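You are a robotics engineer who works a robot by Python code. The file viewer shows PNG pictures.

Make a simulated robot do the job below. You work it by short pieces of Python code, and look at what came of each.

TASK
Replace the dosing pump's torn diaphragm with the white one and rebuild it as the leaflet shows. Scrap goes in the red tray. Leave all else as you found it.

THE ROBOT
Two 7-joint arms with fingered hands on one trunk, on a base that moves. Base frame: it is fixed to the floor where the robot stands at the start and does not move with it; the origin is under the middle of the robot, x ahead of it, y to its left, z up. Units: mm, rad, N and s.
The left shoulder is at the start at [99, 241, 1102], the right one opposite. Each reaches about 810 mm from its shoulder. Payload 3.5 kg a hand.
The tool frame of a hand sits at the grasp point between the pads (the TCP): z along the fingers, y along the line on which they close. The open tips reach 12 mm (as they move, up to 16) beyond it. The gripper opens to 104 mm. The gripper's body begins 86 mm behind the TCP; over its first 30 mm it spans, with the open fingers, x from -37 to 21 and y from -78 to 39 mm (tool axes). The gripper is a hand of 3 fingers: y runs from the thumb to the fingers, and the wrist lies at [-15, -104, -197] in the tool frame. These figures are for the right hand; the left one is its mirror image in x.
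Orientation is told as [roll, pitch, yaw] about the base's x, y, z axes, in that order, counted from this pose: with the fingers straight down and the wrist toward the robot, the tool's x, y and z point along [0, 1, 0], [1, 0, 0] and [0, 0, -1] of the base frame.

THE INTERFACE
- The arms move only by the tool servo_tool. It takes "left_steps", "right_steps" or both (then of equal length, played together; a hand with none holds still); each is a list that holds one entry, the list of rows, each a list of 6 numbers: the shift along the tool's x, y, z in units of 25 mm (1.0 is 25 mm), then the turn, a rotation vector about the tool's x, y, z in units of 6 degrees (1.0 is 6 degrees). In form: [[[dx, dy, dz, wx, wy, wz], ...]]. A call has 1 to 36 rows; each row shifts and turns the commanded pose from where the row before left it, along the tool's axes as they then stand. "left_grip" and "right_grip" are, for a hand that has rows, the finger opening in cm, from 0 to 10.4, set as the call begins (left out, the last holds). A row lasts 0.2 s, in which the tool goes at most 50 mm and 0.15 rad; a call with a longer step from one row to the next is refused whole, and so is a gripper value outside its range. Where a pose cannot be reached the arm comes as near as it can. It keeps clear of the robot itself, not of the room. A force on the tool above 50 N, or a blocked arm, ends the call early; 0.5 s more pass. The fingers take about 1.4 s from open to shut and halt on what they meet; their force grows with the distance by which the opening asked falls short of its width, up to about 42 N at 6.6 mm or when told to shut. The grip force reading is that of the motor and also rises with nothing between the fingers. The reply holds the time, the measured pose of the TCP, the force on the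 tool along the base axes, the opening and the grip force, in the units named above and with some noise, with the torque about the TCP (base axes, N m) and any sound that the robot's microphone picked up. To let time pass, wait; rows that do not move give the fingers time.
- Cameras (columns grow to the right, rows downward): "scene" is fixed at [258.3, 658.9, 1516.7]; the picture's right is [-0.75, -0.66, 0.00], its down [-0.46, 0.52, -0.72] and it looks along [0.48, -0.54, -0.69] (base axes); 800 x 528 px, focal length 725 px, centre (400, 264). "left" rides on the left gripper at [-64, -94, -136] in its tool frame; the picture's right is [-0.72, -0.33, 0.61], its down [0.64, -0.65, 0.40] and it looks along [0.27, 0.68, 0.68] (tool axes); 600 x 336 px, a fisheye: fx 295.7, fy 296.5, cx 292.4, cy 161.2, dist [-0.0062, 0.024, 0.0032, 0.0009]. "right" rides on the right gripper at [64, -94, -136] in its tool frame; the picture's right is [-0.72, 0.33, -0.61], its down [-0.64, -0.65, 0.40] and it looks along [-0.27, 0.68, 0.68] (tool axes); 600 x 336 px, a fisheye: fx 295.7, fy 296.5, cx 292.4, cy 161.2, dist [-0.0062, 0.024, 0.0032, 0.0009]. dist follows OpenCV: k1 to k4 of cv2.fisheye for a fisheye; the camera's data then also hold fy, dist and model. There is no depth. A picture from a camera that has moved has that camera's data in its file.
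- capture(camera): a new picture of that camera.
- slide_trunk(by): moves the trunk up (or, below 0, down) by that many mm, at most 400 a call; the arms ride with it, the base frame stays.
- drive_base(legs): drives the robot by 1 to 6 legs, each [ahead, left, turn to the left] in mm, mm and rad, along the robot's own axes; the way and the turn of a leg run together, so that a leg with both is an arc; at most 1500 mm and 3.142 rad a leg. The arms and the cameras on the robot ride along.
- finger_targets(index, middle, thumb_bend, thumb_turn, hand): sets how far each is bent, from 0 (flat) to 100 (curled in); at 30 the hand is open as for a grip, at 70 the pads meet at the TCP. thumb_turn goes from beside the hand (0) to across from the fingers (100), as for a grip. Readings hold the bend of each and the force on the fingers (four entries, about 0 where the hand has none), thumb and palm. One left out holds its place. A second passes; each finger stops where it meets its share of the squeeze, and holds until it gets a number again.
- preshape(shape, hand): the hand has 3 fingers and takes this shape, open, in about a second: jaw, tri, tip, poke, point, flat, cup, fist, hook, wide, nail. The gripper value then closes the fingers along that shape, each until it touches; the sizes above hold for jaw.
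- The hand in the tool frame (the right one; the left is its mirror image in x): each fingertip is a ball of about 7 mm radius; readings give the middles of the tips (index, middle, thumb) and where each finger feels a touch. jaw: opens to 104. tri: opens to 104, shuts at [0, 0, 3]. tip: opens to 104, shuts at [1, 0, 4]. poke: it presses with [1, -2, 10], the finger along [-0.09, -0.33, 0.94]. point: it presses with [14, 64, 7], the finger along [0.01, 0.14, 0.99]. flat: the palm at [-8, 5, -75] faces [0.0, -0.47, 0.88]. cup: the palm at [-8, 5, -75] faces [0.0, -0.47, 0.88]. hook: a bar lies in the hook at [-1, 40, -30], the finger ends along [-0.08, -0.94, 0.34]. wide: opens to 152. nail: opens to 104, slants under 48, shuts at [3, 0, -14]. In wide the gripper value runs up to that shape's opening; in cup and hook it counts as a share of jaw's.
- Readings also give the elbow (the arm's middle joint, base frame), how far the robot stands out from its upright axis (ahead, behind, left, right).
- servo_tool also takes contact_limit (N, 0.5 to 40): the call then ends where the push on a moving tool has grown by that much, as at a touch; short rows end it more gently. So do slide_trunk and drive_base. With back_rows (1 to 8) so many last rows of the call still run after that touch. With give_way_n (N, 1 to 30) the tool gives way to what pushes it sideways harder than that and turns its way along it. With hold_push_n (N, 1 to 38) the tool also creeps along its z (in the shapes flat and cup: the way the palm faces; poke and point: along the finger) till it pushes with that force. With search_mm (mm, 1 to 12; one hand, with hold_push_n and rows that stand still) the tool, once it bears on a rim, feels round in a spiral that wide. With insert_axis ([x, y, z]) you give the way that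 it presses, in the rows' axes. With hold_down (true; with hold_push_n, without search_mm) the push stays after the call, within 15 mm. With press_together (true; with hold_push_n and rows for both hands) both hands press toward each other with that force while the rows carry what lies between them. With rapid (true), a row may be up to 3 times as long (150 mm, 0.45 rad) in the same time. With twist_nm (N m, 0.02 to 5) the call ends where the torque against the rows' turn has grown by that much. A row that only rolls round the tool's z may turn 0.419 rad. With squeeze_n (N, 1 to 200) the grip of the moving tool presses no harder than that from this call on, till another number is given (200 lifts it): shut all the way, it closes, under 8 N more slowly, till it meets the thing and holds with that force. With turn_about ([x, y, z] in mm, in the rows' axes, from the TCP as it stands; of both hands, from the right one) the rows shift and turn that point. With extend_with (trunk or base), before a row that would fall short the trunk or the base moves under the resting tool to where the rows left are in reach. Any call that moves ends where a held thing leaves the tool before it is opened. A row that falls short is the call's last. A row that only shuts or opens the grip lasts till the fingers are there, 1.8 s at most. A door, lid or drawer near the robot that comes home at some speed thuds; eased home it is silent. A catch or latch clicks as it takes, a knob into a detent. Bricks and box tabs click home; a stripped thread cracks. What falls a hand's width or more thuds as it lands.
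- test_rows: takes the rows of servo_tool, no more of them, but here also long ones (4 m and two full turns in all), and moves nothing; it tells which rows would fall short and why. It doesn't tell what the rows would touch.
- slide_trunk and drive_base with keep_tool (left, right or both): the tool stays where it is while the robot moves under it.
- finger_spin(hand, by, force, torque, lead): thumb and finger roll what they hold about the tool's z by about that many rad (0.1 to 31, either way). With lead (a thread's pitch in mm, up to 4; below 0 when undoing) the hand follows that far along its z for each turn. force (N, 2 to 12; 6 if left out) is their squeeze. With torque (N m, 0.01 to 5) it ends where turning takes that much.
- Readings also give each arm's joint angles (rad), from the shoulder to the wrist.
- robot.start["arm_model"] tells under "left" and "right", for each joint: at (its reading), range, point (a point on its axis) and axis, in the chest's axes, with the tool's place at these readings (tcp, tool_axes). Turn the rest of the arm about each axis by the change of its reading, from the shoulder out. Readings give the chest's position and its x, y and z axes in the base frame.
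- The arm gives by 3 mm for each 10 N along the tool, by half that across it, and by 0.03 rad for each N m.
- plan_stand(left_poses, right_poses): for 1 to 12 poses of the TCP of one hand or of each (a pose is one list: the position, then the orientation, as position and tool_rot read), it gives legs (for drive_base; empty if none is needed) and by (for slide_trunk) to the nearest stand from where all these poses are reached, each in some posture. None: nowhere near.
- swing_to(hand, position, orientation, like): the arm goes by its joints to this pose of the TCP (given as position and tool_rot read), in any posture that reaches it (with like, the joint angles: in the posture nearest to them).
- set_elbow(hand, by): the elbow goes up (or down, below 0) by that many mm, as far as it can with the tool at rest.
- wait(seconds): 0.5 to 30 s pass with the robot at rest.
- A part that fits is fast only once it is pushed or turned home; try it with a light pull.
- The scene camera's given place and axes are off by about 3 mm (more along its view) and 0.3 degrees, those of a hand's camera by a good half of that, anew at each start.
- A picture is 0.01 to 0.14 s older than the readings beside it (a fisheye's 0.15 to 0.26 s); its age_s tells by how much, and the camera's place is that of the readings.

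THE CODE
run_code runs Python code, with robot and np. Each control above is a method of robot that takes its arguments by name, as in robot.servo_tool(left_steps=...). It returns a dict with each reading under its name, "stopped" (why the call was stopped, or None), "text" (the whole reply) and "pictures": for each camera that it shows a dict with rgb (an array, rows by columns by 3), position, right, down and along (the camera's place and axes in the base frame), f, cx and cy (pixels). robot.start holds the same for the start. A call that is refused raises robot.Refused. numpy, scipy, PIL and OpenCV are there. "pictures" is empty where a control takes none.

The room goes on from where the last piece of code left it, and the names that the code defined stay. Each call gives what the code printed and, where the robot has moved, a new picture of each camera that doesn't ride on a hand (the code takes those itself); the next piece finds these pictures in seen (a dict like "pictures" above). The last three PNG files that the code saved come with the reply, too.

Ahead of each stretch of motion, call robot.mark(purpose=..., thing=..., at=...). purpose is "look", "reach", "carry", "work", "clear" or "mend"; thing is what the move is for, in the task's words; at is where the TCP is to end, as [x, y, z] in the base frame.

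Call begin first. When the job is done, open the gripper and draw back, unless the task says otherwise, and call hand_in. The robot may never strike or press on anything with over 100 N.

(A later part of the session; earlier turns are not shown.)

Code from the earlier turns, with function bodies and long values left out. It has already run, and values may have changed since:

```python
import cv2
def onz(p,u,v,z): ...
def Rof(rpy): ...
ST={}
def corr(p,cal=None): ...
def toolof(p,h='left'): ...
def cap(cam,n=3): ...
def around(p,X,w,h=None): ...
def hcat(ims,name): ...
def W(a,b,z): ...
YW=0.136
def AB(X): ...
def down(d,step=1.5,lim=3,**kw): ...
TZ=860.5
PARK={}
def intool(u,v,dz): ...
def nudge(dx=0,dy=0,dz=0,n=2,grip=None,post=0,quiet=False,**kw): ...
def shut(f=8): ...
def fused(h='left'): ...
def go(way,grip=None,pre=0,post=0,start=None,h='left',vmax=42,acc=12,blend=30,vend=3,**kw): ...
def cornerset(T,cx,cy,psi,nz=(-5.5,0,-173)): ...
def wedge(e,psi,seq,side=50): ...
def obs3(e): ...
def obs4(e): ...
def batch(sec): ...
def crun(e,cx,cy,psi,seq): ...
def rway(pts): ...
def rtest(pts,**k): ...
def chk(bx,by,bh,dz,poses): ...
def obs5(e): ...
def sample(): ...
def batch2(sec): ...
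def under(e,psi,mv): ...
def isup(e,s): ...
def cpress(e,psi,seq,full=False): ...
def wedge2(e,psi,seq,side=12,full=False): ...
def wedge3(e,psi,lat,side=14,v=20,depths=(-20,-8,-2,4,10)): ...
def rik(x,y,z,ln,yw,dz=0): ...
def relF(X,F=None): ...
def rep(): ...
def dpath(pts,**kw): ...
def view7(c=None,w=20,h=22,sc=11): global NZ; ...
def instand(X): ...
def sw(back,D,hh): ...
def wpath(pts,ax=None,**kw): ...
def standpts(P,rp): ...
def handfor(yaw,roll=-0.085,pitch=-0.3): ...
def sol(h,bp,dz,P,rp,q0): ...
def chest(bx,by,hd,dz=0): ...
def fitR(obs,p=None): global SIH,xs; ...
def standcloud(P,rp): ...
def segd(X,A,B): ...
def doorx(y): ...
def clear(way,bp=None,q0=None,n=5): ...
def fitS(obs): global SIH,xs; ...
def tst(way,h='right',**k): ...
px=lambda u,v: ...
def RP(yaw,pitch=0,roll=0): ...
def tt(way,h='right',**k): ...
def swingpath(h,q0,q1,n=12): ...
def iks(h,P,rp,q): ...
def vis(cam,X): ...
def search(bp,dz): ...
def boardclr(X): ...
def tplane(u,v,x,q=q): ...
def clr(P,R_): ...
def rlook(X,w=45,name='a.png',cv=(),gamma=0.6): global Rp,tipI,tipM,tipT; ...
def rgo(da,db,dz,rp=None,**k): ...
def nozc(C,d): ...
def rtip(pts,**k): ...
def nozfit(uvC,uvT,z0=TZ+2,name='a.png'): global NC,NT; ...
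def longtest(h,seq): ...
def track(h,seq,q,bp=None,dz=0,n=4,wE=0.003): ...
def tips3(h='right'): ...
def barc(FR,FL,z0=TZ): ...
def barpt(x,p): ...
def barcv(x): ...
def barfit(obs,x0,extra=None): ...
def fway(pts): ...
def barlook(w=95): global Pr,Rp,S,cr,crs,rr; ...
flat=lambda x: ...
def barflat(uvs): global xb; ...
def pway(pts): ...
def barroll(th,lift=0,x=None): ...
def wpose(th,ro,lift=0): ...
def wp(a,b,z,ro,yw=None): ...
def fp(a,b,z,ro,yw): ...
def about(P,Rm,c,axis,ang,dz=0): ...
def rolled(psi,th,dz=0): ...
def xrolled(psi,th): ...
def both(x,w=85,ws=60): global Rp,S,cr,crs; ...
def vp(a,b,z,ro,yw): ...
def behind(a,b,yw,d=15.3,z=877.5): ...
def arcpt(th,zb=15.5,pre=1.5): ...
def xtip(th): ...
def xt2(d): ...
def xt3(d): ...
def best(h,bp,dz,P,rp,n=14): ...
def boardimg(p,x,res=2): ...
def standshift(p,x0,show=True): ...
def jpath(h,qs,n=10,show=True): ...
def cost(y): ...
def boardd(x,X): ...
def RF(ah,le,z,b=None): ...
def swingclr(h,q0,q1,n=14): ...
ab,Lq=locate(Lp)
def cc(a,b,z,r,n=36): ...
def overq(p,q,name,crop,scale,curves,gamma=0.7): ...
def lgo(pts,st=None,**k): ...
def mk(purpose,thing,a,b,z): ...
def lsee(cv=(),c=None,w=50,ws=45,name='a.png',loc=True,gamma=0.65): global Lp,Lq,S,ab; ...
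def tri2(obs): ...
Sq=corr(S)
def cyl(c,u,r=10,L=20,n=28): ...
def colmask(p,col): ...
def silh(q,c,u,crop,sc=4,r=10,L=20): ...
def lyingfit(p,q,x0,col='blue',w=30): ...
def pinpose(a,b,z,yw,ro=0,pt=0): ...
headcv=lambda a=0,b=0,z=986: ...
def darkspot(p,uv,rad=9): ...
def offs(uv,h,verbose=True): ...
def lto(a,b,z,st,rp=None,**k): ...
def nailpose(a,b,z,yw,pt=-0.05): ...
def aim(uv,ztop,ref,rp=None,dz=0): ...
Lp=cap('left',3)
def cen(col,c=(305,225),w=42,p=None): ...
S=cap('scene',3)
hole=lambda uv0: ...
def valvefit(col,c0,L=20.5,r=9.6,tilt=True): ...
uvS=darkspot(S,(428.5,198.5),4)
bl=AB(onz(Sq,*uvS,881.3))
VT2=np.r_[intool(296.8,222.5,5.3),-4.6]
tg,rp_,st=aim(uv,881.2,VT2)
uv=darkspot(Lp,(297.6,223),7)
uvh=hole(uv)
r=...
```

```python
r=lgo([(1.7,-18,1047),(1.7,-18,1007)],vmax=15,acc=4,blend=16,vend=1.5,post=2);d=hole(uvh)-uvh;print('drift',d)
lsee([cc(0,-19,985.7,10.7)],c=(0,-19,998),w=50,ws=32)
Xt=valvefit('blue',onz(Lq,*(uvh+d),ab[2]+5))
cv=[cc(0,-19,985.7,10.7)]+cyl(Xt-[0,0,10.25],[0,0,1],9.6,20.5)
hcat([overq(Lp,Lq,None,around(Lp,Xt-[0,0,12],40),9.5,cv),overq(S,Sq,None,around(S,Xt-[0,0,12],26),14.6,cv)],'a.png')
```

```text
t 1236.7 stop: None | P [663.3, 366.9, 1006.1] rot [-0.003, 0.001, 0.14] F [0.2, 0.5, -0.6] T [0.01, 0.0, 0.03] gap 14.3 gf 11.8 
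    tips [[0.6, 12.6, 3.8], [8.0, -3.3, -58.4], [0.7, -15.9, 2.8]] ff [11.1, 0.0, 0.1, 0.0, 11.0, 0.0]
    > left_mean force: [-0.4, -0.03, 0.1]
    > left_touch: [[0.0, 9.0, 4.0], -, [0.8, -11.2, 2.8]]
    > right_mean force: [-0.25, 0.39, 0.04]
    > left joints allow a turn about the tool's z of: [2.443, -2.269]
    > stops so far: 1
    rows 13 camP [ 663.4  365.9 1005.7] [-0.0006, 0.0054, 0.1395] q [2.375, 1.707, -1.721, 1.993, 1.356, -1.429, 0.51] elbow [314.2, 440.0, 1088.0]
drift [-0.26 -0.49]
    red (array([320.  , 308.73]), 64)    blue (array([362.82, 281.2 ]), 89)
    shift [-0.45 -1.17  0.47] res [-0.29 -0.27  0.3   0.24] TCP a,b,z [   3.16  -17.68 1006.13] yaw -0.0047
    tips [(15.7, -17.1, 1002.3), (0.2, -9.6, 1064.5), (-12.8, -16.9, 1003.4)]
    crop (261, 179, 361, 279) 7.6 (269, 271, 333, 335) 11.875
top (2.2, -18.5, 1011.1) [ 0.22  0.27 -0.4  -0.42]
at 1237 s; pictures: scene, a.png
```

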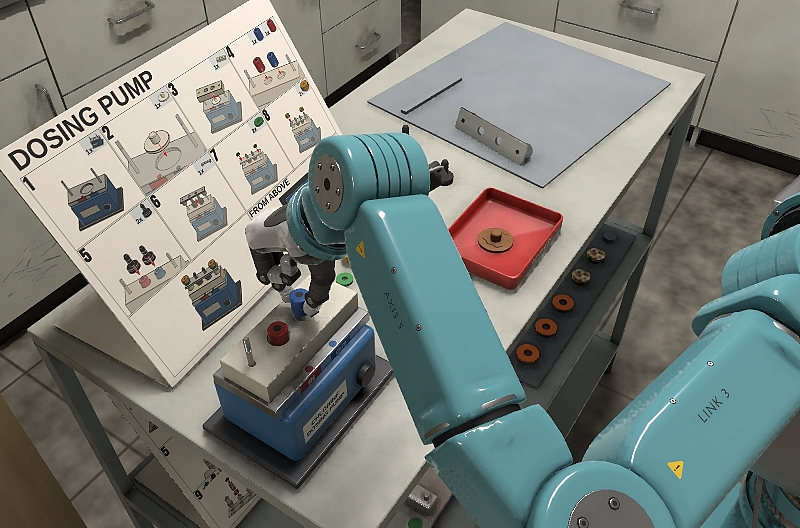

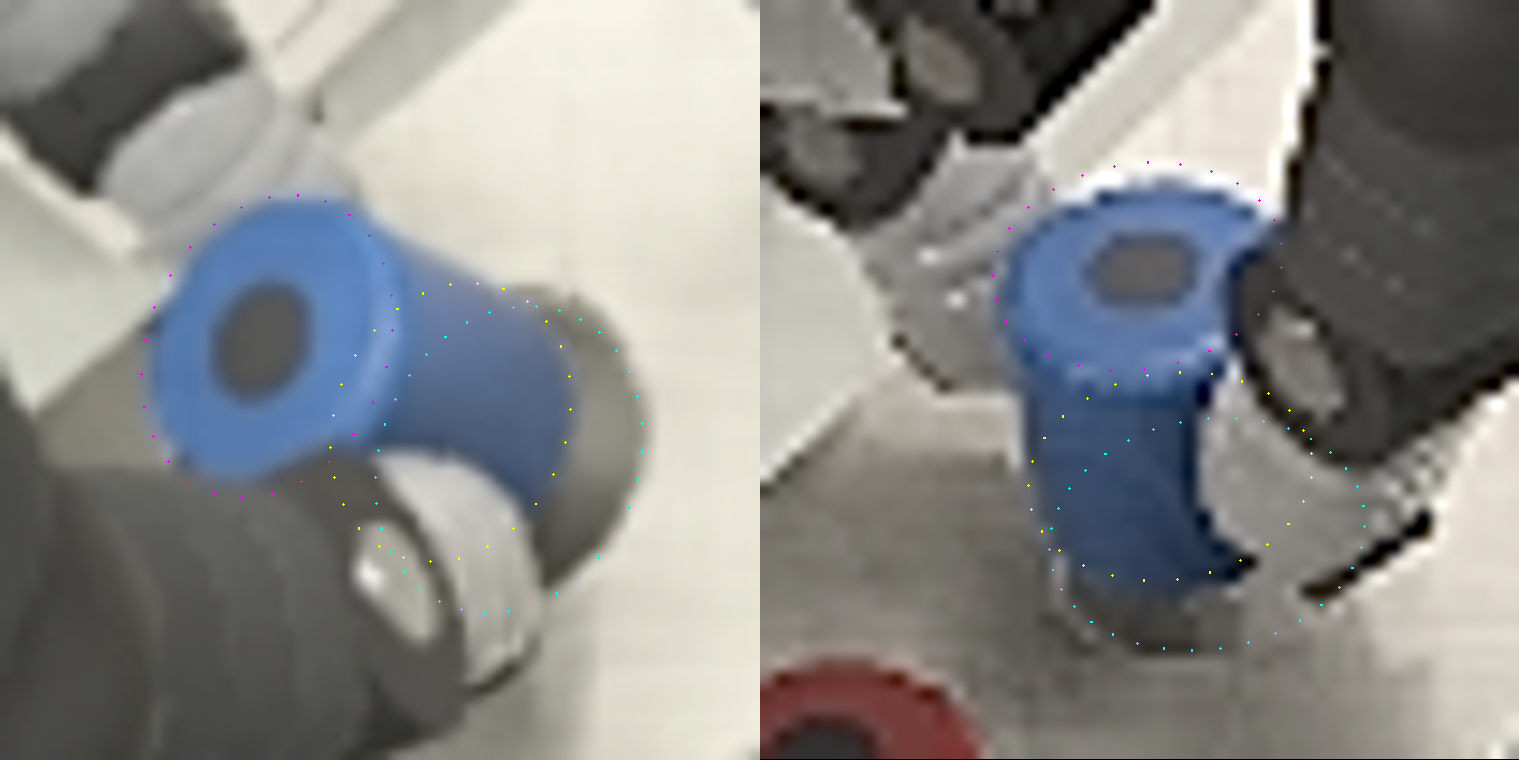

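```python
r=nudge(dx=-0.6,dy=-2.0,dz=-2.5,n=2,quiet=True)
r=down(7,step=1.0,lim=1.6)
r=nudge(n=1,post=1)
lsee([cc(0,-19,985.7,10.7)],c=(0,-19,992),w=45,ws=30)
Xt=valvefit('blue',W(0,-19,1003.5))
```

```text
t 1239.4 stop: stopped in row 7 (left hand): the force on the tool changed by as much as was asked; the commanded pose now lies on the row's line, as far along as the tool got | P [660.9, 366.2, 1001.1] rot [-0.002, 0.001, 0.14] F [1.0, 0.5, -0.5] T [0.01, -0.04, 0.02] gap 14.8 gf 12.2 
    tips [[0.6, 12.6, 3.8], [8.0, -3.3, -58.4], [-1.3, -15.8, 2.7]] ff [11.4, 0.0, 0.1, 0.0, 11.2, 0.0]
    > left_touch: [[-0.6, 9.9, 3.9], -, [0.1, -11.1, 3.6]]
    > left joints allow a turn about the tool's z of: [2.443, -2.269]
    > stops so far: 1
    > stopped in row 7 (left hand): the force on the tool changed by as much as was asked; the commanded pose now lies on the row's line, as far along as the tool got
    camP [660.5 364.3 999.6] [-0.0008, 0.0036, 0.1398]
t 1239.8 stop: None | P [661.0, 366.2, 1001.2] rot [-0.002, 0.001, 0.14] F [-0.1, -0.4, 0.1] T [0.0, -0.05, -0.03] gap 14.8 gf 12.0 
    tips [[0.6, 12.6, 3.8], [8.0, -3.3, -58.4], [-1.3, -15.8, 2.7]] ff [11.5, 0.1, 0.1, 0.0, 11.2, 0.1]
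    > left_mean force: [0.43, 0.24, 0.04]
    > left_touch: [[-0.9, 8.9, 4.5], -, [-0.2, -10.6, 2.8]]
    > right_mean force: [-0.39, -0.23, 0.33]
    > left joints allow a turn about the tool's z of: [2.443, -2.269]
    > stops so far: 1
    red (array([313.73, 306.35]), 68)    blue (array([357.46, 278.13]), 92)
    shift [ 0.53  0.07 -0.06] res [-0.16 -0.31  0.16  0.28] TCP a,b,z [  1.18 -17.7  999.68] yaw -0.0044
    tips [(13.8, -17.2, 995.8), (-1.9, -9.6, 1058.1), (-14.6, -18.9, 997.0)]
    crop (265, 181, 355, 271) 8.444444444444445 (272, 277, 332, 337) 12.666666666666666
top (0.4, -19.0, 1004.9) [ 0.18  0.23 -0.34 -0.36]
at 1240 s; pictures: scene, a.png
```

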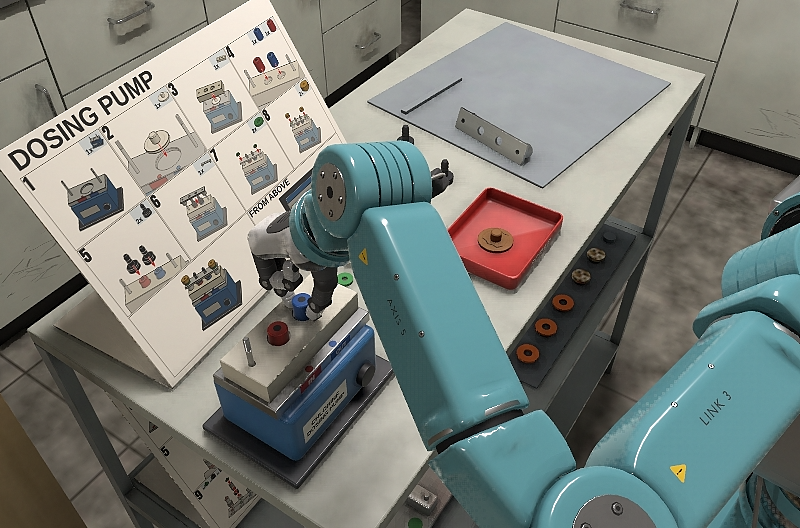

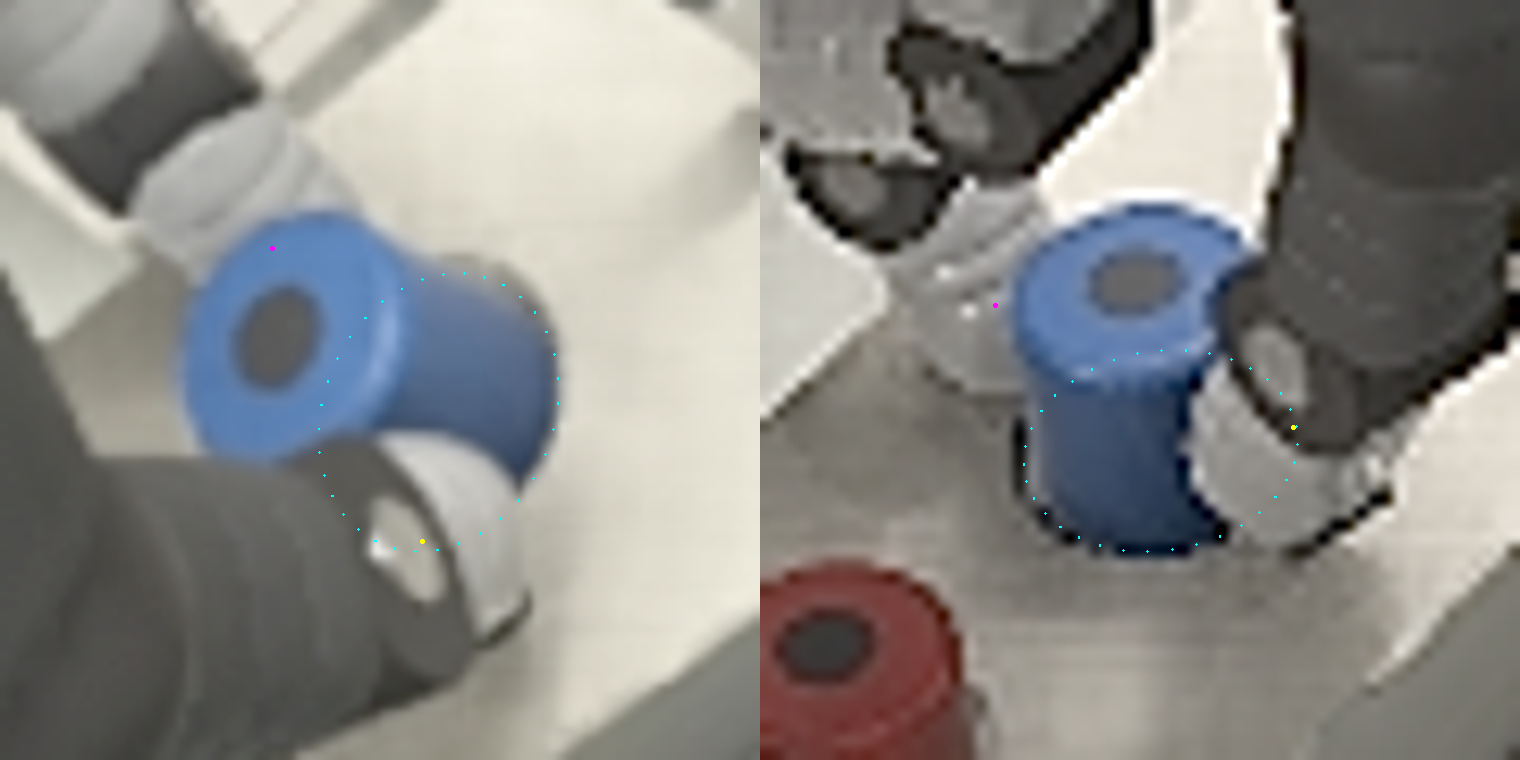

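```python
r=nudge(dy=0.2,dz=-1.0,n=2,post=1)
if r['left_wrist_force'][2]<2.5:
    r=nudge(dz=0.2,n=1,post=3,grip=3.2)
lsee([cc(0,-19,985.7,10.7),cc(0,-19,998,9.6)],c=(0,-19,992),w=45,ws=30)
Xt=valvefit('blue',W(0,-19,998.7))
```

```text
t 1240.5 stop: None | P [661.0, 366.2, 1001.2] rot [-0.002, 0.001, 0.14] F [0.3, -0.6, 0.4] T [0.01, -0.03, -0.01] gap 14.8 gf 12.0 
    tips [[0.6, 12.6, 3.8], [8.0, -3.3, -58.4], [-1.3, -15.8, 2.7]] ff [11.5, 0.0, 0.0, 0.0, 11.3, 0.0]
    > left_touch: [[-0.9, 9.2, 4.1], -, [-0.1, -11.1, 2.2]]
    > left joints allow a turn about the tool's z of: [2.443, -2.269]
    > stops so far: 1
t 1242.3 stop: None | P [660.9, 366.2, 1001.3] rot [-0.002, 0.001, 0.14] F [1.0, 0.5, -0.8] T [0.0, -0.04, -0.02] gap 32.7 gf 0.1 
    tips [[0.2, 23.9, 3.7], [7.9, -4.0, -47.5], [0.0, -23.9, 3.1]] ff [0.0, 0.0, 0.1, 0.0, 0.0, 0.0]
    > left_mean force: [0.14, 0.0, -0.13]
    > right_mean force: [0.09, -0.03, -0.06]
    > left joints allow a turn about the tool's z of: [2.443, -2.269]
    > stops so far: 1
    red (array([313.46, 306.  ]), 75)    blue (array([357.49, 277.9 ]), 92)
    shift [ 0.46  0.26 -0.51] res [-0.04 -0.21  0.04  0.19] TCP a,b,z [  1.11 -17.51 999.32] yaw -0.0044
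    tips [(25.0, -17.4, 995.5), (-2.7, -9.6, 1046.8), (-22.8, -17.4, 996.3)]
    crop (265, 181, 355, 271) 8.444444444444445 (272, 277, 332, 337) 12.666666666666666
top (0.2, -19.0, 998.7) [ 0.11  0.14 -0.2  -0.21]
at 1242 s; pictures: scene, a.png
```

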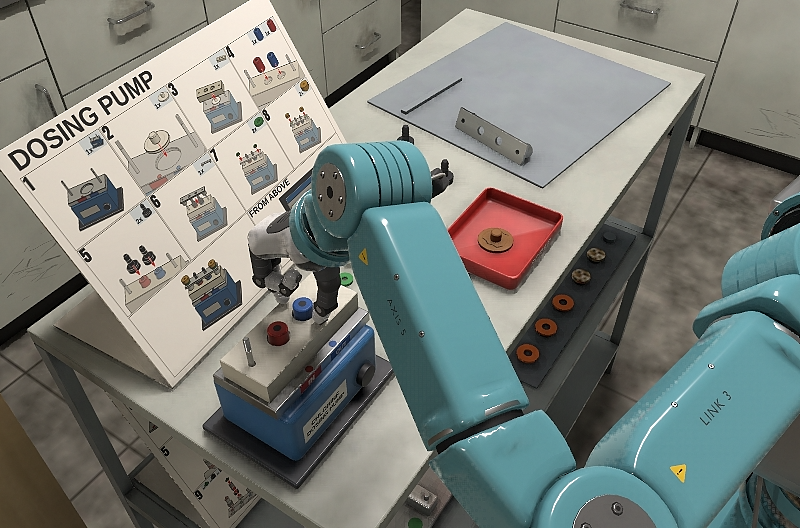

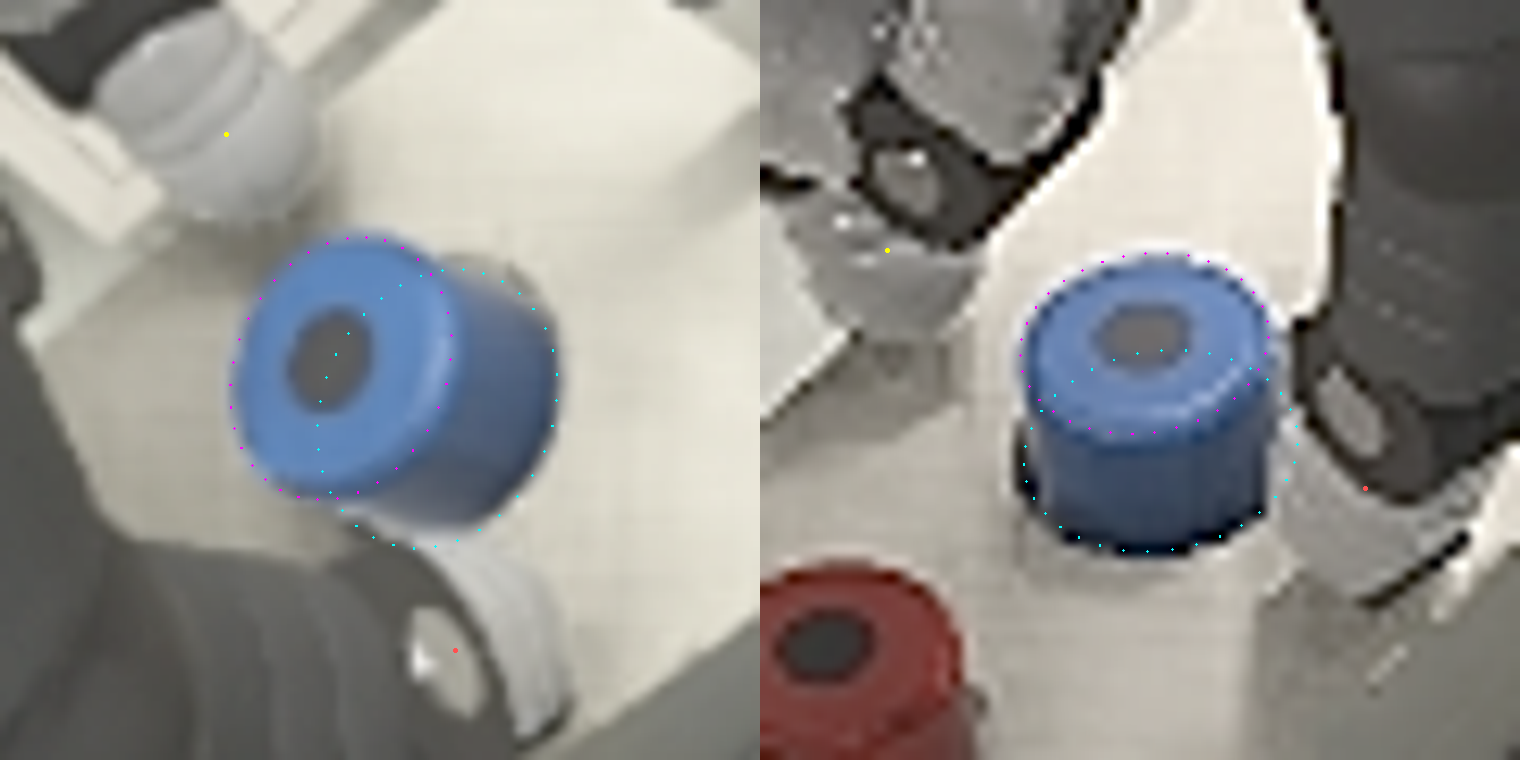

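```python
mk('reach','nozzle',76,-425,887)
nzcv=lambda a,b,z0:[cc(a,b,z0,13),cc(a,b,z0+11,13),cc(a,b,z0+35,4,14)]
r=go([(W(1.1,-17.5,1046),RP(YW)),(W(12,-120,1046),RP(YW)),pinpose(75.5,-425,945,0),pinpose(75.5,-425,910,0)],grip=2.8,vmax=40,acc=8,blend=[22,60,22],vend=2,post=2)
lsee(nzcv(75.5,-425,TZ),c=(75.5,-425,885),loc=False,w=55,ws=35)
p=PARK['nozL']['img'];overq(p,corr(p),'b.png',(265,185,355,275),8,[])
```

```text
t 1246.6 stop: None | P [795.0, -27.6, 910.7] rot [0.002, -0.001, 0.147] F [0.1, 0.2, -0.2] T [0.0, 0.02, 0.01] gap 28.6 gf 0.0 
    tips [[0.1, 21.1, 4.0], [9.3, -3.9, -46.7], [-0.4, -22.2, 2.8]] ff [0.0, 0.0, 0.0, 0.1, 0.0, 0.0]
    > left_mean force: [-0.21, 0.04, 0.28]
    > right_mean force: [0.88, 0.07, -0.31]
    > left joints allow a turn about the tool's z of: [2.269, -1.571]
    > stops so far: 1
    rows 19 camP [794.  -28.7 911.1] [0.0009, -0.0004, 0.1471] q [2.002, 0.48, -1.808, 1.679, 1.08, -1.349, 1.539] elbow [579.0, 225.8, 1145.6]
cam TCP [  76.4 -425.8  911.1] fused (76.6, -426.0, 910.6)
    tips [(97.5, -425.6, 907.1), (72.5, -416.6, 957.8), (54.2, -426.3, 908.3)]
    crop (268, 179, 378, 289) 6.909090909090909 (409, 130, 479, 200) 10.857142857142858
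at 1247 s; pictures: scene, a.png, b.png
```

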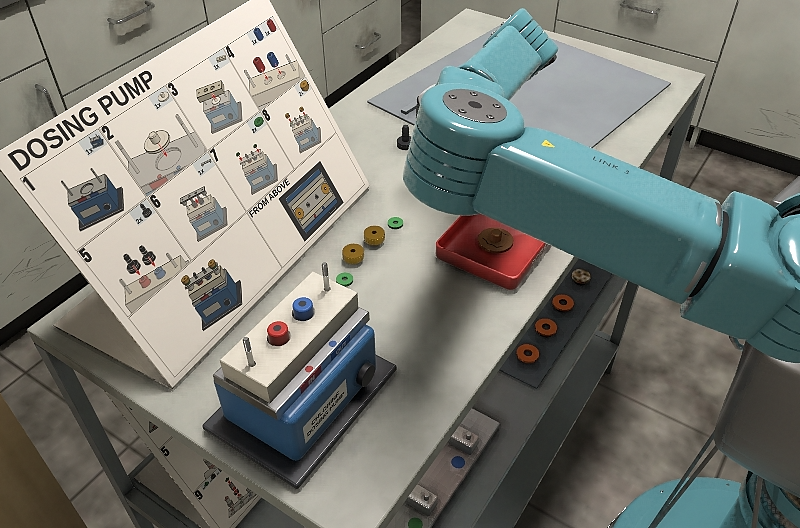

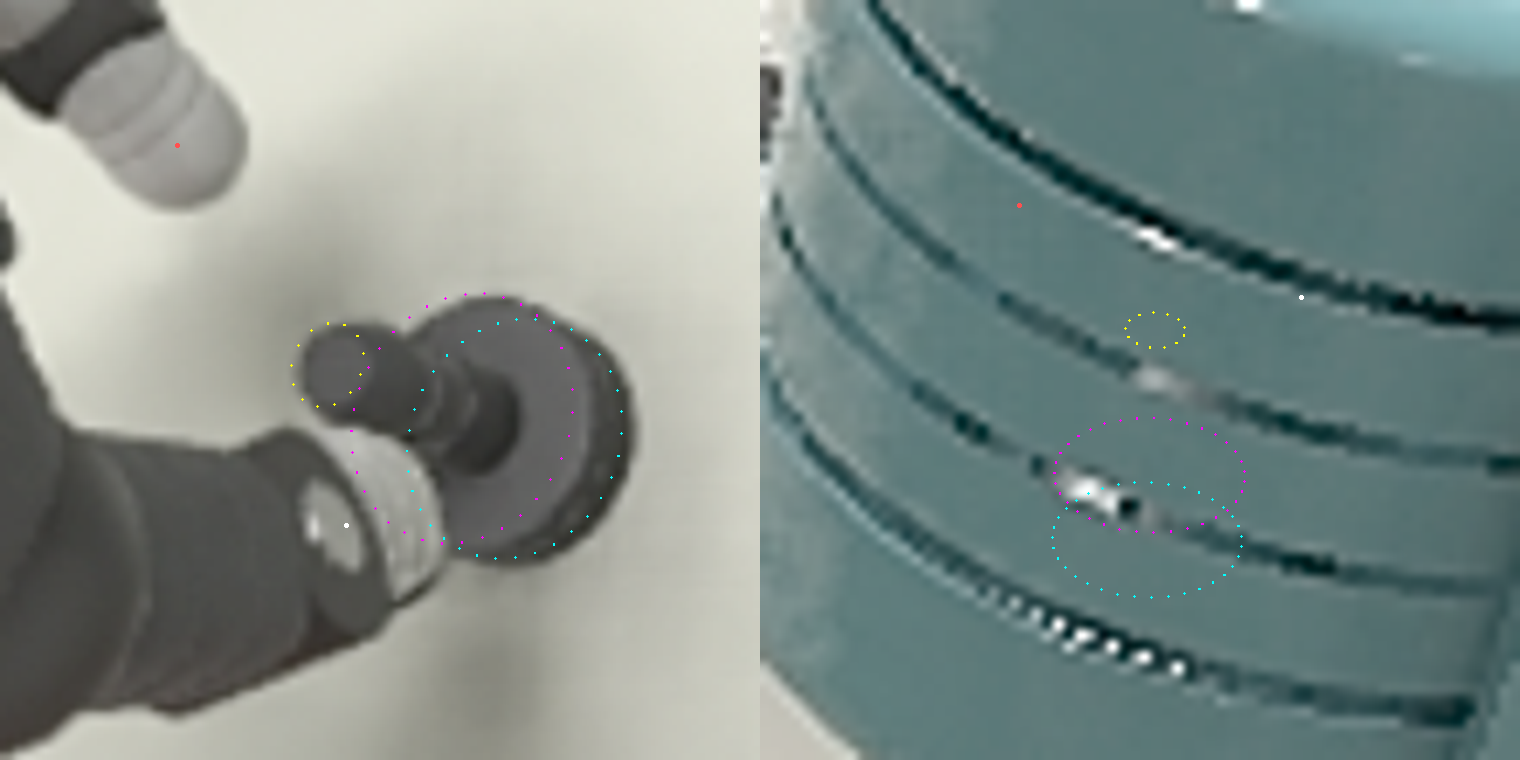

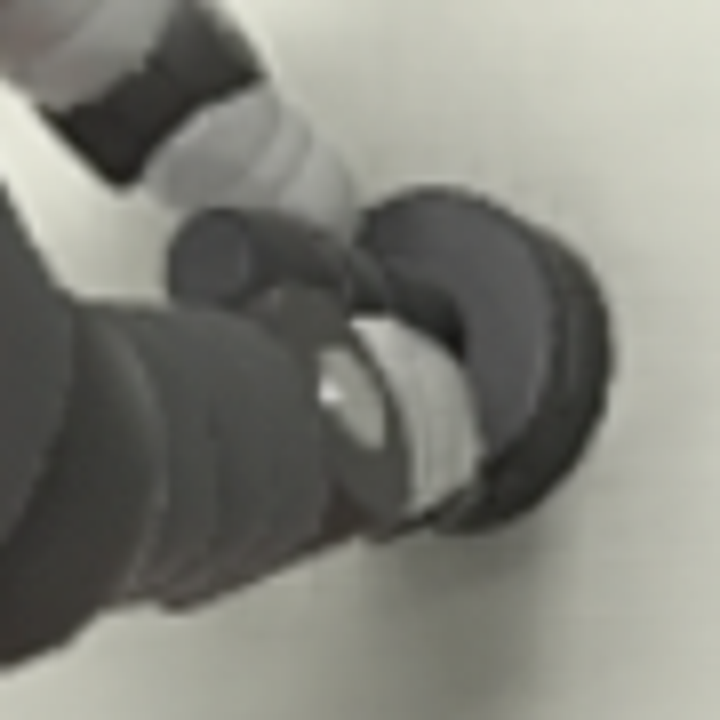

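```python
NT_=np.r_[intool(290.8,216.6,9.1),-9.1];print(NT_)
NT_[1]-=0.8
tg,rp_,st=aim((316.0,231.6),895.5,NT_)
r=go([(tg,rp_)],start=st,vmax=9,acc=4,vend=2,post=2)
P_,r_=toolof(cap('left',1));e=AB(P_+Rof(r_)@NT_);print(e)
lsee(nzcv(e[0],e[1],e[2]-35),c=(e[0],e[1],880),w=50,ws=35,loc=False)
```

```text
[-0.4  1.8 -9.1]
   part (74.8, -425.6, 895.5) move [ -2.6   0.6 -24.7]
t 1248.1 stop: None | P [791.7, -26.5, 889.3] rot [0.002, -0.001, 0.147] F [0.0, -0.1, -0.2] T [0.0, 0.0, 0.03] gap 28.6 gf 0.1 
    tips [[0.1, 21.1, 4.0], [9.3, -3.9, -46.7], [-0.4, -22.2, 2.8]] ff [0.1, 0.0, 0.1, 0.1, 0.1, 0.1]
    > left_mean force: [-0.24, -0.03, 0.06]
    > right_mean force: [-0.02, -0.19, -0.19]
    > left joints allow a turn about the tool's z of: [2.269, -1.571]
    > stops so far: 1
    rows 5 camP [791.1 -28.2 888. ] [0.0001, -0.0012, 0.145] q [1.957, 0.482, -1.824, 1.695, 1.028, -1.332, 1.574] elbow [581.3, 226.6, 1135.9]
(74.6, -425.4, 897.1)
cam TCP [  73.6 -425.   888. ] fused (73.6, -424.8, 888.4)
    tips [(94.7, -424.9, 884.0), (69.6, -415.7, 934.7), (51.4, -425.4, 885.2)]
    crop (258, 174, 358, 274) 7.6 (410, 133, 480, 203) 10.857142857142858
at 1248 s; pictures: scene, a.png
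```

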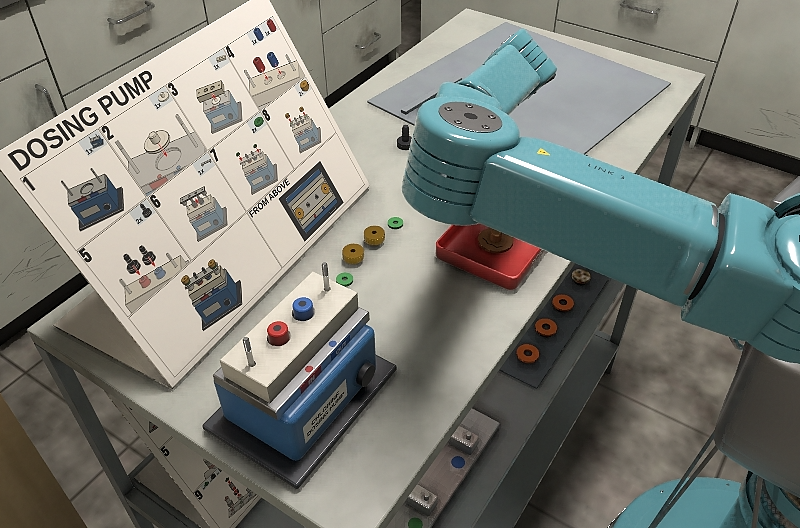

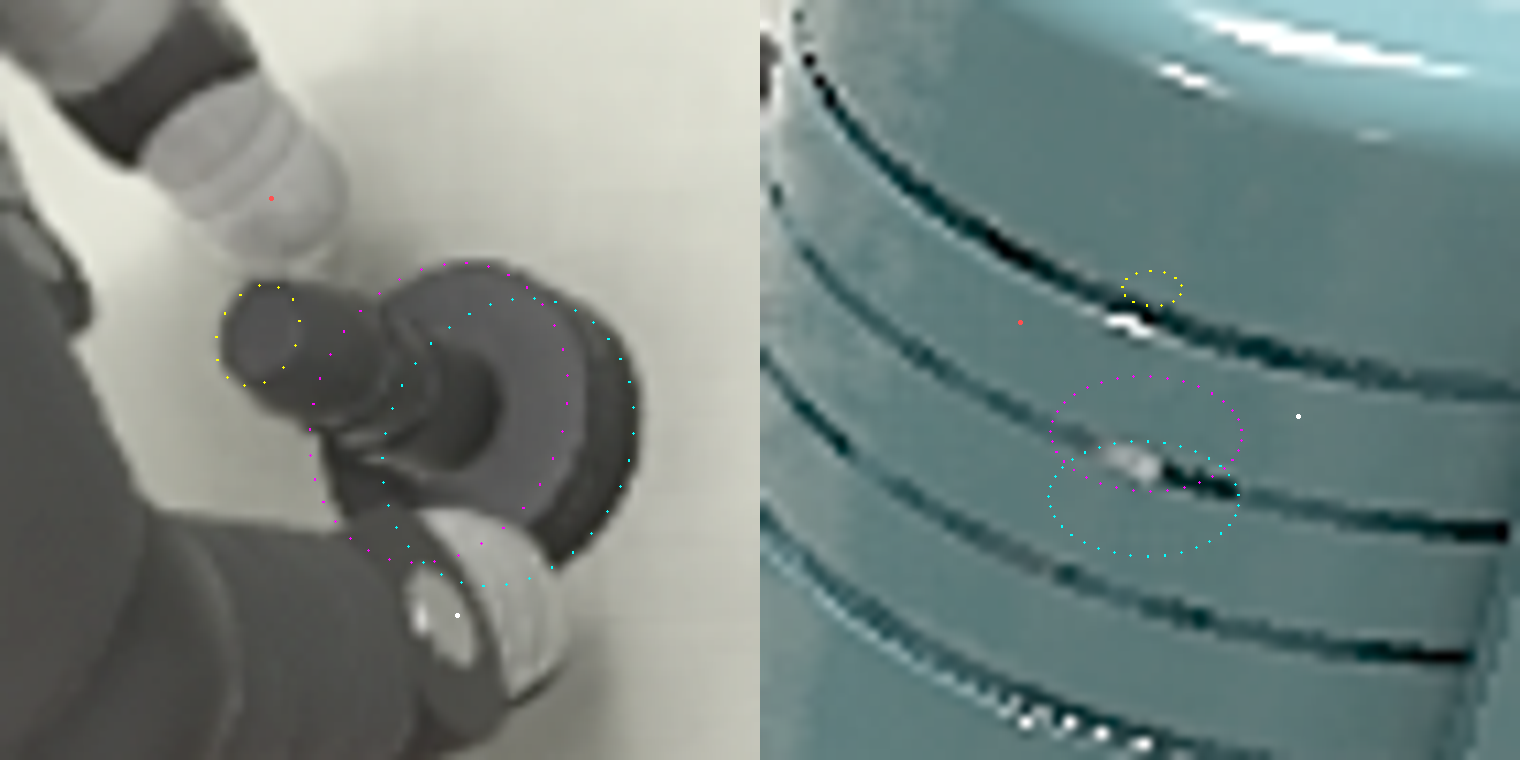

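```python
def patch(p,box=(283,203,345,250)): return cv2.cvtColor(p['rgb'],cv2.COLOR_RGB2GRAY).astype(np.float32)[box[1]:box[3],box[0]:box[2]]
def nzpix(p):
    "outline of the dark nozzle: right edge, top of cap, left edge of stem top"
    g=cv2.cvtColor(p['rgb'],cv2.COLOR_RGB2GRAY).astype(float)
    def edge(line,fromlight):
        v=line;th=(np.median(v[:3])+v.min())/2;i=np.argmax(v<th);return i-1+(v[i-1]-th)/(v[i-1]-v[i])
    right=356-edge(g[226:231,356:325:-1].mean(0),1);top=196+edge(g[196:222,318:323].mean(1),1)
    return np.array([right,top])
r=nudge(dy=1.3,dz=-1.0,n=1,quiet=True)
shut(10);r=nudge(n=1,post=1);pN0=cap('left',2);print(nzpix(pN0))
mk('carry','nozzle',0,19,1020)
Pn_,rn_=fused()
r=go([(Pn_+[0,0,8],rn_)],start=(Pn_,rn_),vmax=3,acc=2,vend=1,post=2);pN1=cap('left',2);print(nzpix(pN1))
hcat([overq(pN0,corr(pN0),None,(265,185,355,275),8,[]),overq(pN1,corr(pN1),None,(265,185,355,275),8,[])],'a.png')
```

```text
t 1250.4 stop: None | P [794.1, -26.2, 887.0] rot [0.002, -0.001, 0.147] F [0.8, 0.2, 0.1] T [-0.05, 0.03, -0.01] gap 8.5 gf 9.9 
    tips [[-1.4, 11.8, 4.3], [8.1, -3.4, -51.7], [-0.2, -8.8, 3.0]] ff [9.2, 0.1, 0.1, 0.0, 9.2, 0.0]
    > left_mean force: [-0.04, -0.2, 0.25]
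    > left_touch: [[0.1, 8.0, 4.3], -, [-0.9, -4.0, 2.5]]
    > right_mean force: [0.0, 0.01, -0.07]
    > left joints allow a turn about the tool's z of: [2.269, -1.571]
    > stops so far: 1
t 1250.9 stop: None | P [794.2, -26.2, 887.2] rot [0.002, -0.001, 0.147] F [0.7, 0.3, 0.2] T [0.01, -0.03, 0.01] gap 7.4 gf 9.5 
    tips [[-1.4, 11.8, 4.3], [8.0, -3.9, -55.1], [0.1, -10.9, 3.3]] ff [9.4, 0.1, 0.1, 0.1, 9.2, 0.0]
    > left_mean force: [0.14, -0.26, -0.02]
    > left_touch: [[0.2, 7.1, 4.5], -, [0.5, -3.6, 3.2]]
    > right_mean force: [0.32, 0.03, 0.09]
    > left joints allow a turn about the tool's z of: [2.269, -1.571]
    > stops so far: 1
[341.85 208.08]
t 1252.2 stop: None | P [793.5, -25.4, 894.9] rot [0.002, -0.001, 0.147] F [0.1, -0.1, 0.6] T [0.01, 0.0, -0.02] gap 7.7 gf 10.3 
    tips [[-1.4, 11.8, 4.3], [7.3, -3.5, -58.6], [0.1, -10.9, 3.3]] ff [9.0, 0.0, 0.1, 0.1, 9.2, 0.0]
    > left_mean force: [0.21, -0.28, 0.0]
    > left_touch: [[0.0, 7.3, 3.9], -, [-0.5, -4.8, 3.2]]
    > right_mean force: [-0.05, -0.13, -0.51]
    > left joints allow a turn about the tool's z of: [2.269, -1.571]
    > stops so far: 1
    rows 4 camP [793.3 -26.9 893.6] [-0.0002, -0.001, 0.1462] q [1.976, 0.48, -1.834, 1.686, 1.049, -1.323, 1.567] elbow [581.0, 223.7, 1140.4]
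[342.6  208.78]
at 1252 s; pictures: scene, a.png
```

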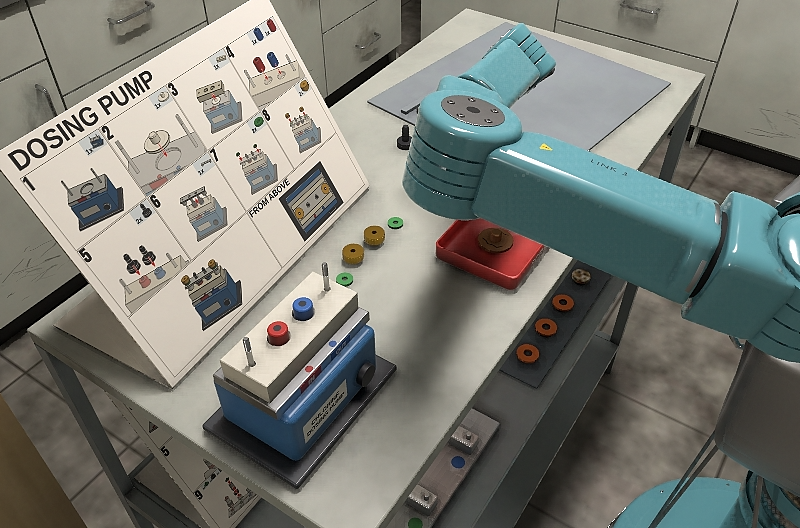

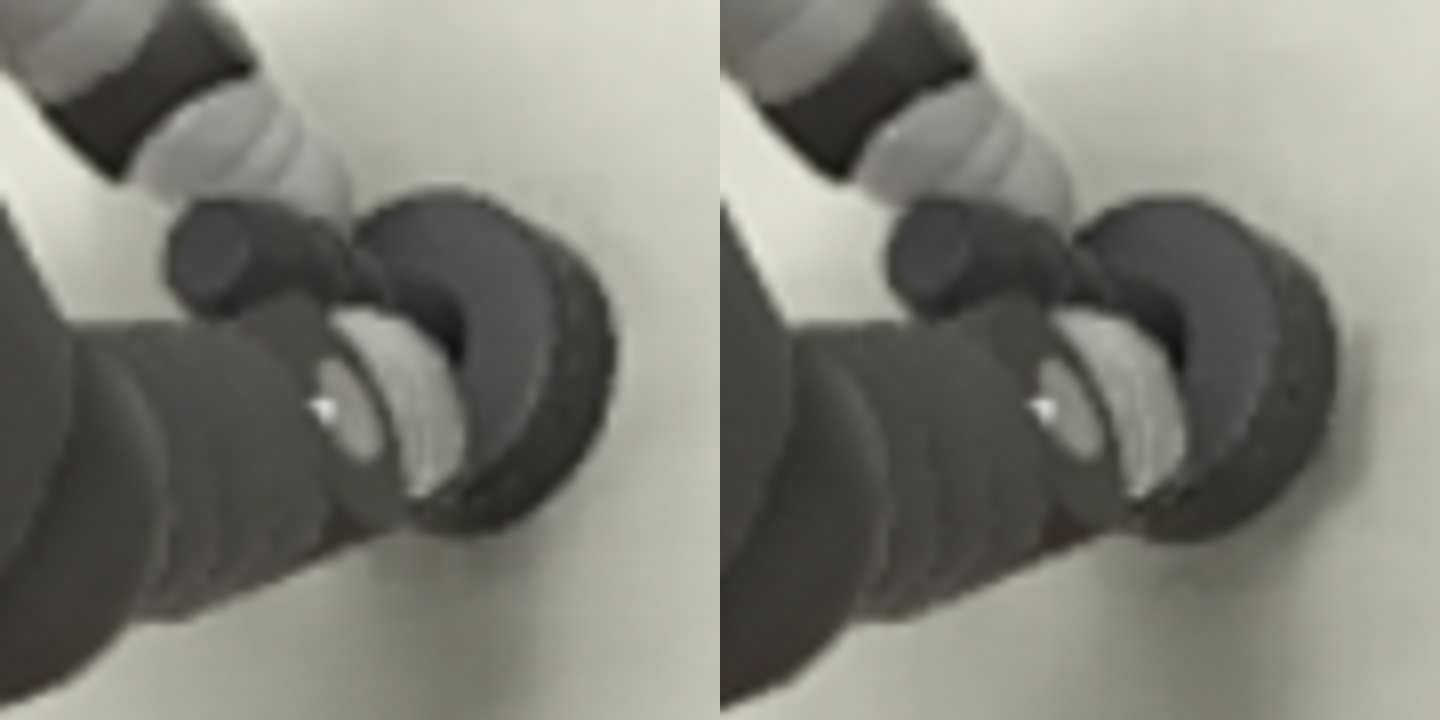

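```python
def nzok(): 
    p=cap('left',2);g=patch(p,(284,206,304,226));(dx,dy),rs=cv2.phaseCorrelate(patch(pN1,(284,206,304,226)),g);print('   gf',ST['left_finger_force'],'outline',nzpix(p).round(1));return ST['left_finger_force']>7.5
a0=AB(fused()[0])
r=lgo([(a0[0],a0[1],915,0),(25,-215,935)],vmax=16,acc=4,blend=18,vend=3,post=0)
if not r['stopped'] and nzok():
    r=lgo([(14,-165,1020),(7,-115,1057)],vmax=16,acc=4,blend=30,vend=3,post=1);nzok()
    pN2=cap('left',2);hcat([overq(pN1,corr(pN0),None,(265,185,355,275),8,[]),overq(pN2,corr(pN1),None,(265,185,355,275),8,[])],'a.png')
```

```text
t 1256.3 stop: None | P [713.4, 174.0, 936.9] rot [0.002, -0.001, 0.146] F [0.3, 1.2, 0.7] T [0.0, 0.0, 0.01] gap 8.1 gf 10.4 
    tips [[-1.4, 11.8, 3.4], [7.3, -3.5, -58.6], [-0.7, -9.4, 2.2]] ff [9.8, 0.0, 0.0, 0.0, 9.7, 0.0]
    > left_touch: [[-0.2, 7.4, 4.0], -, [-0.8, -3.9, 2.4]]
    > left joints allow a turn about the tool's z of: [3.84, -2.269]
    > stops so far: 1
    rows 19 camP [713.2 172.4 933.9] [-0.0001, -0.0018, 0.1441] q [2.124, 1.216, -1.838, 2.18, 1.072, -1.323, 1.279] elbow [445.9, 399.1, 1138.3]
   gf 10.4 outline [342.1 208.8]
t 1259.4 stop: None | P [680.5, 271.1, 1057.9] rot [0.0, -0.003, 0.147] F [-0.9, -0.2, 0.3] T [0.01, 0.01, 0.04] gap 8.4 gf 10.2 
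    tips [[-1.4, 11.8, 3.4], [7.3, -3.5, -58.6], [-0.5, -10.5, 2.6]] ff [9.8, 0.0, 0.0, 0.0, 9.9, 0.1]
    > left_touch: [[0.4, 7.1, 2.8], -, [0.2, -6.2, 2.5]]
    > left joints allow a turn about the tool's z of: [2.618, -2.094]
    > stops so far: 1
    rows 14 camP [ 680.   268.4 1056.3] [-0.0004, -0.0008, 0.1461] q [2.339, 1.445, -1.604, 2.07, 1.382, -1.557, 0.833] elbow [377.9, 429.9, 1133.9]
   gf 10.2 outline [341.7 207.7]
at 1259 s; pictures: scene, a.png
```

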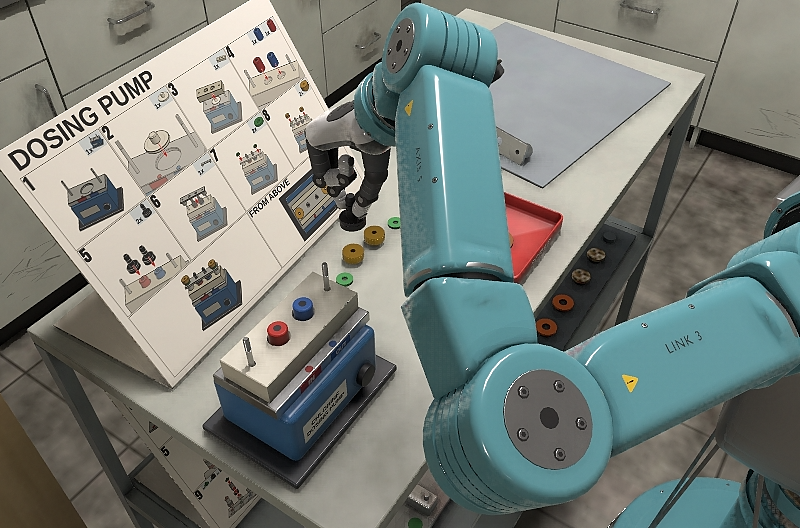

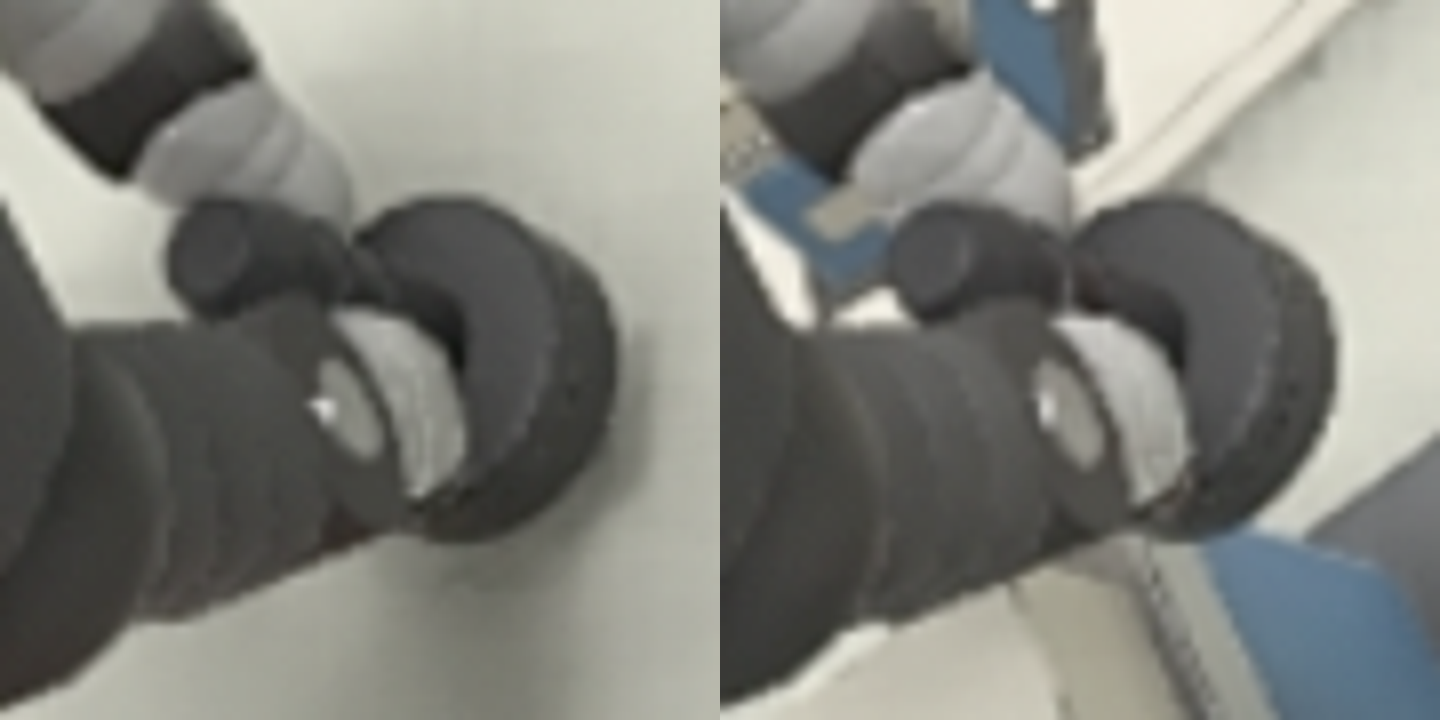

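```python
r=lgo([(-1,-10,1057),(-1,19.4,1048),(-1,19.4,1029)],vmax=15,acc=4,blend=[20,10],vend=1.5,post=2)
lsee([cc(0.1,19,998.5,9.6)]+nzcv(0.1,19,1029-26.6),c=(0,19,1012),w=52,ws=32)
```

```text
t 1262.9 stop: None | P [656.4, 402.1, 1027.3] rot [0.002, -0.001, 0.147] F [-0.1, 0.6, -0.6] T [0.02, -0.02, 0.01] gap 8.4 gf 9.8 
    tips [[-1.4, 11.8, 3.4], [7.3, -3.5, -58.6], [-1.1, -10.4, 3.7]] ff [9.7, 0.1, 0.0, 0.0, 9.7, 0.1]
    > left_mean force: [0.56, 0.63, 0.05]
    > left_touch: [[-0.7, 6.7, 3.2], -, [-0.7, -5.2, 3.1]]
    > right_mean force: [-0.42, -0.17, 0.06]
    > left joints allow a turn about the tool's z of: [1.92, -1.047]
    > stops so far: 1
    rows 15 camP [ 654.4  400.5 1027.8] [0.0004, -0.0006, 0.1457] q [2.419, 1.724, -1.672, 1.89, 1.391, -1.491, 0.379] elbow [306.0, 443.3, 1086.2]
    red (array([371.99, 282.37]), 76)    blue (array([414.73, 252.46]), 81)
    shift [ 0.68 -0.59  0.4 ] res [-0.12 -0.12  0.12  0.09] TCP a,b,z [   0.45   18.35 1028.18] yaw 0.0015
    tips [(12.3, 17.0, 1024.8), (-3.1, 25.6, 1086.8), (-9.9, 17.2, 1024.5)]
    crop (263, 178, 367, 282) 7.3076923076923075 (242, 286, 306, 350) 11.875
at 1263 s; pictures: scene, a.png
```

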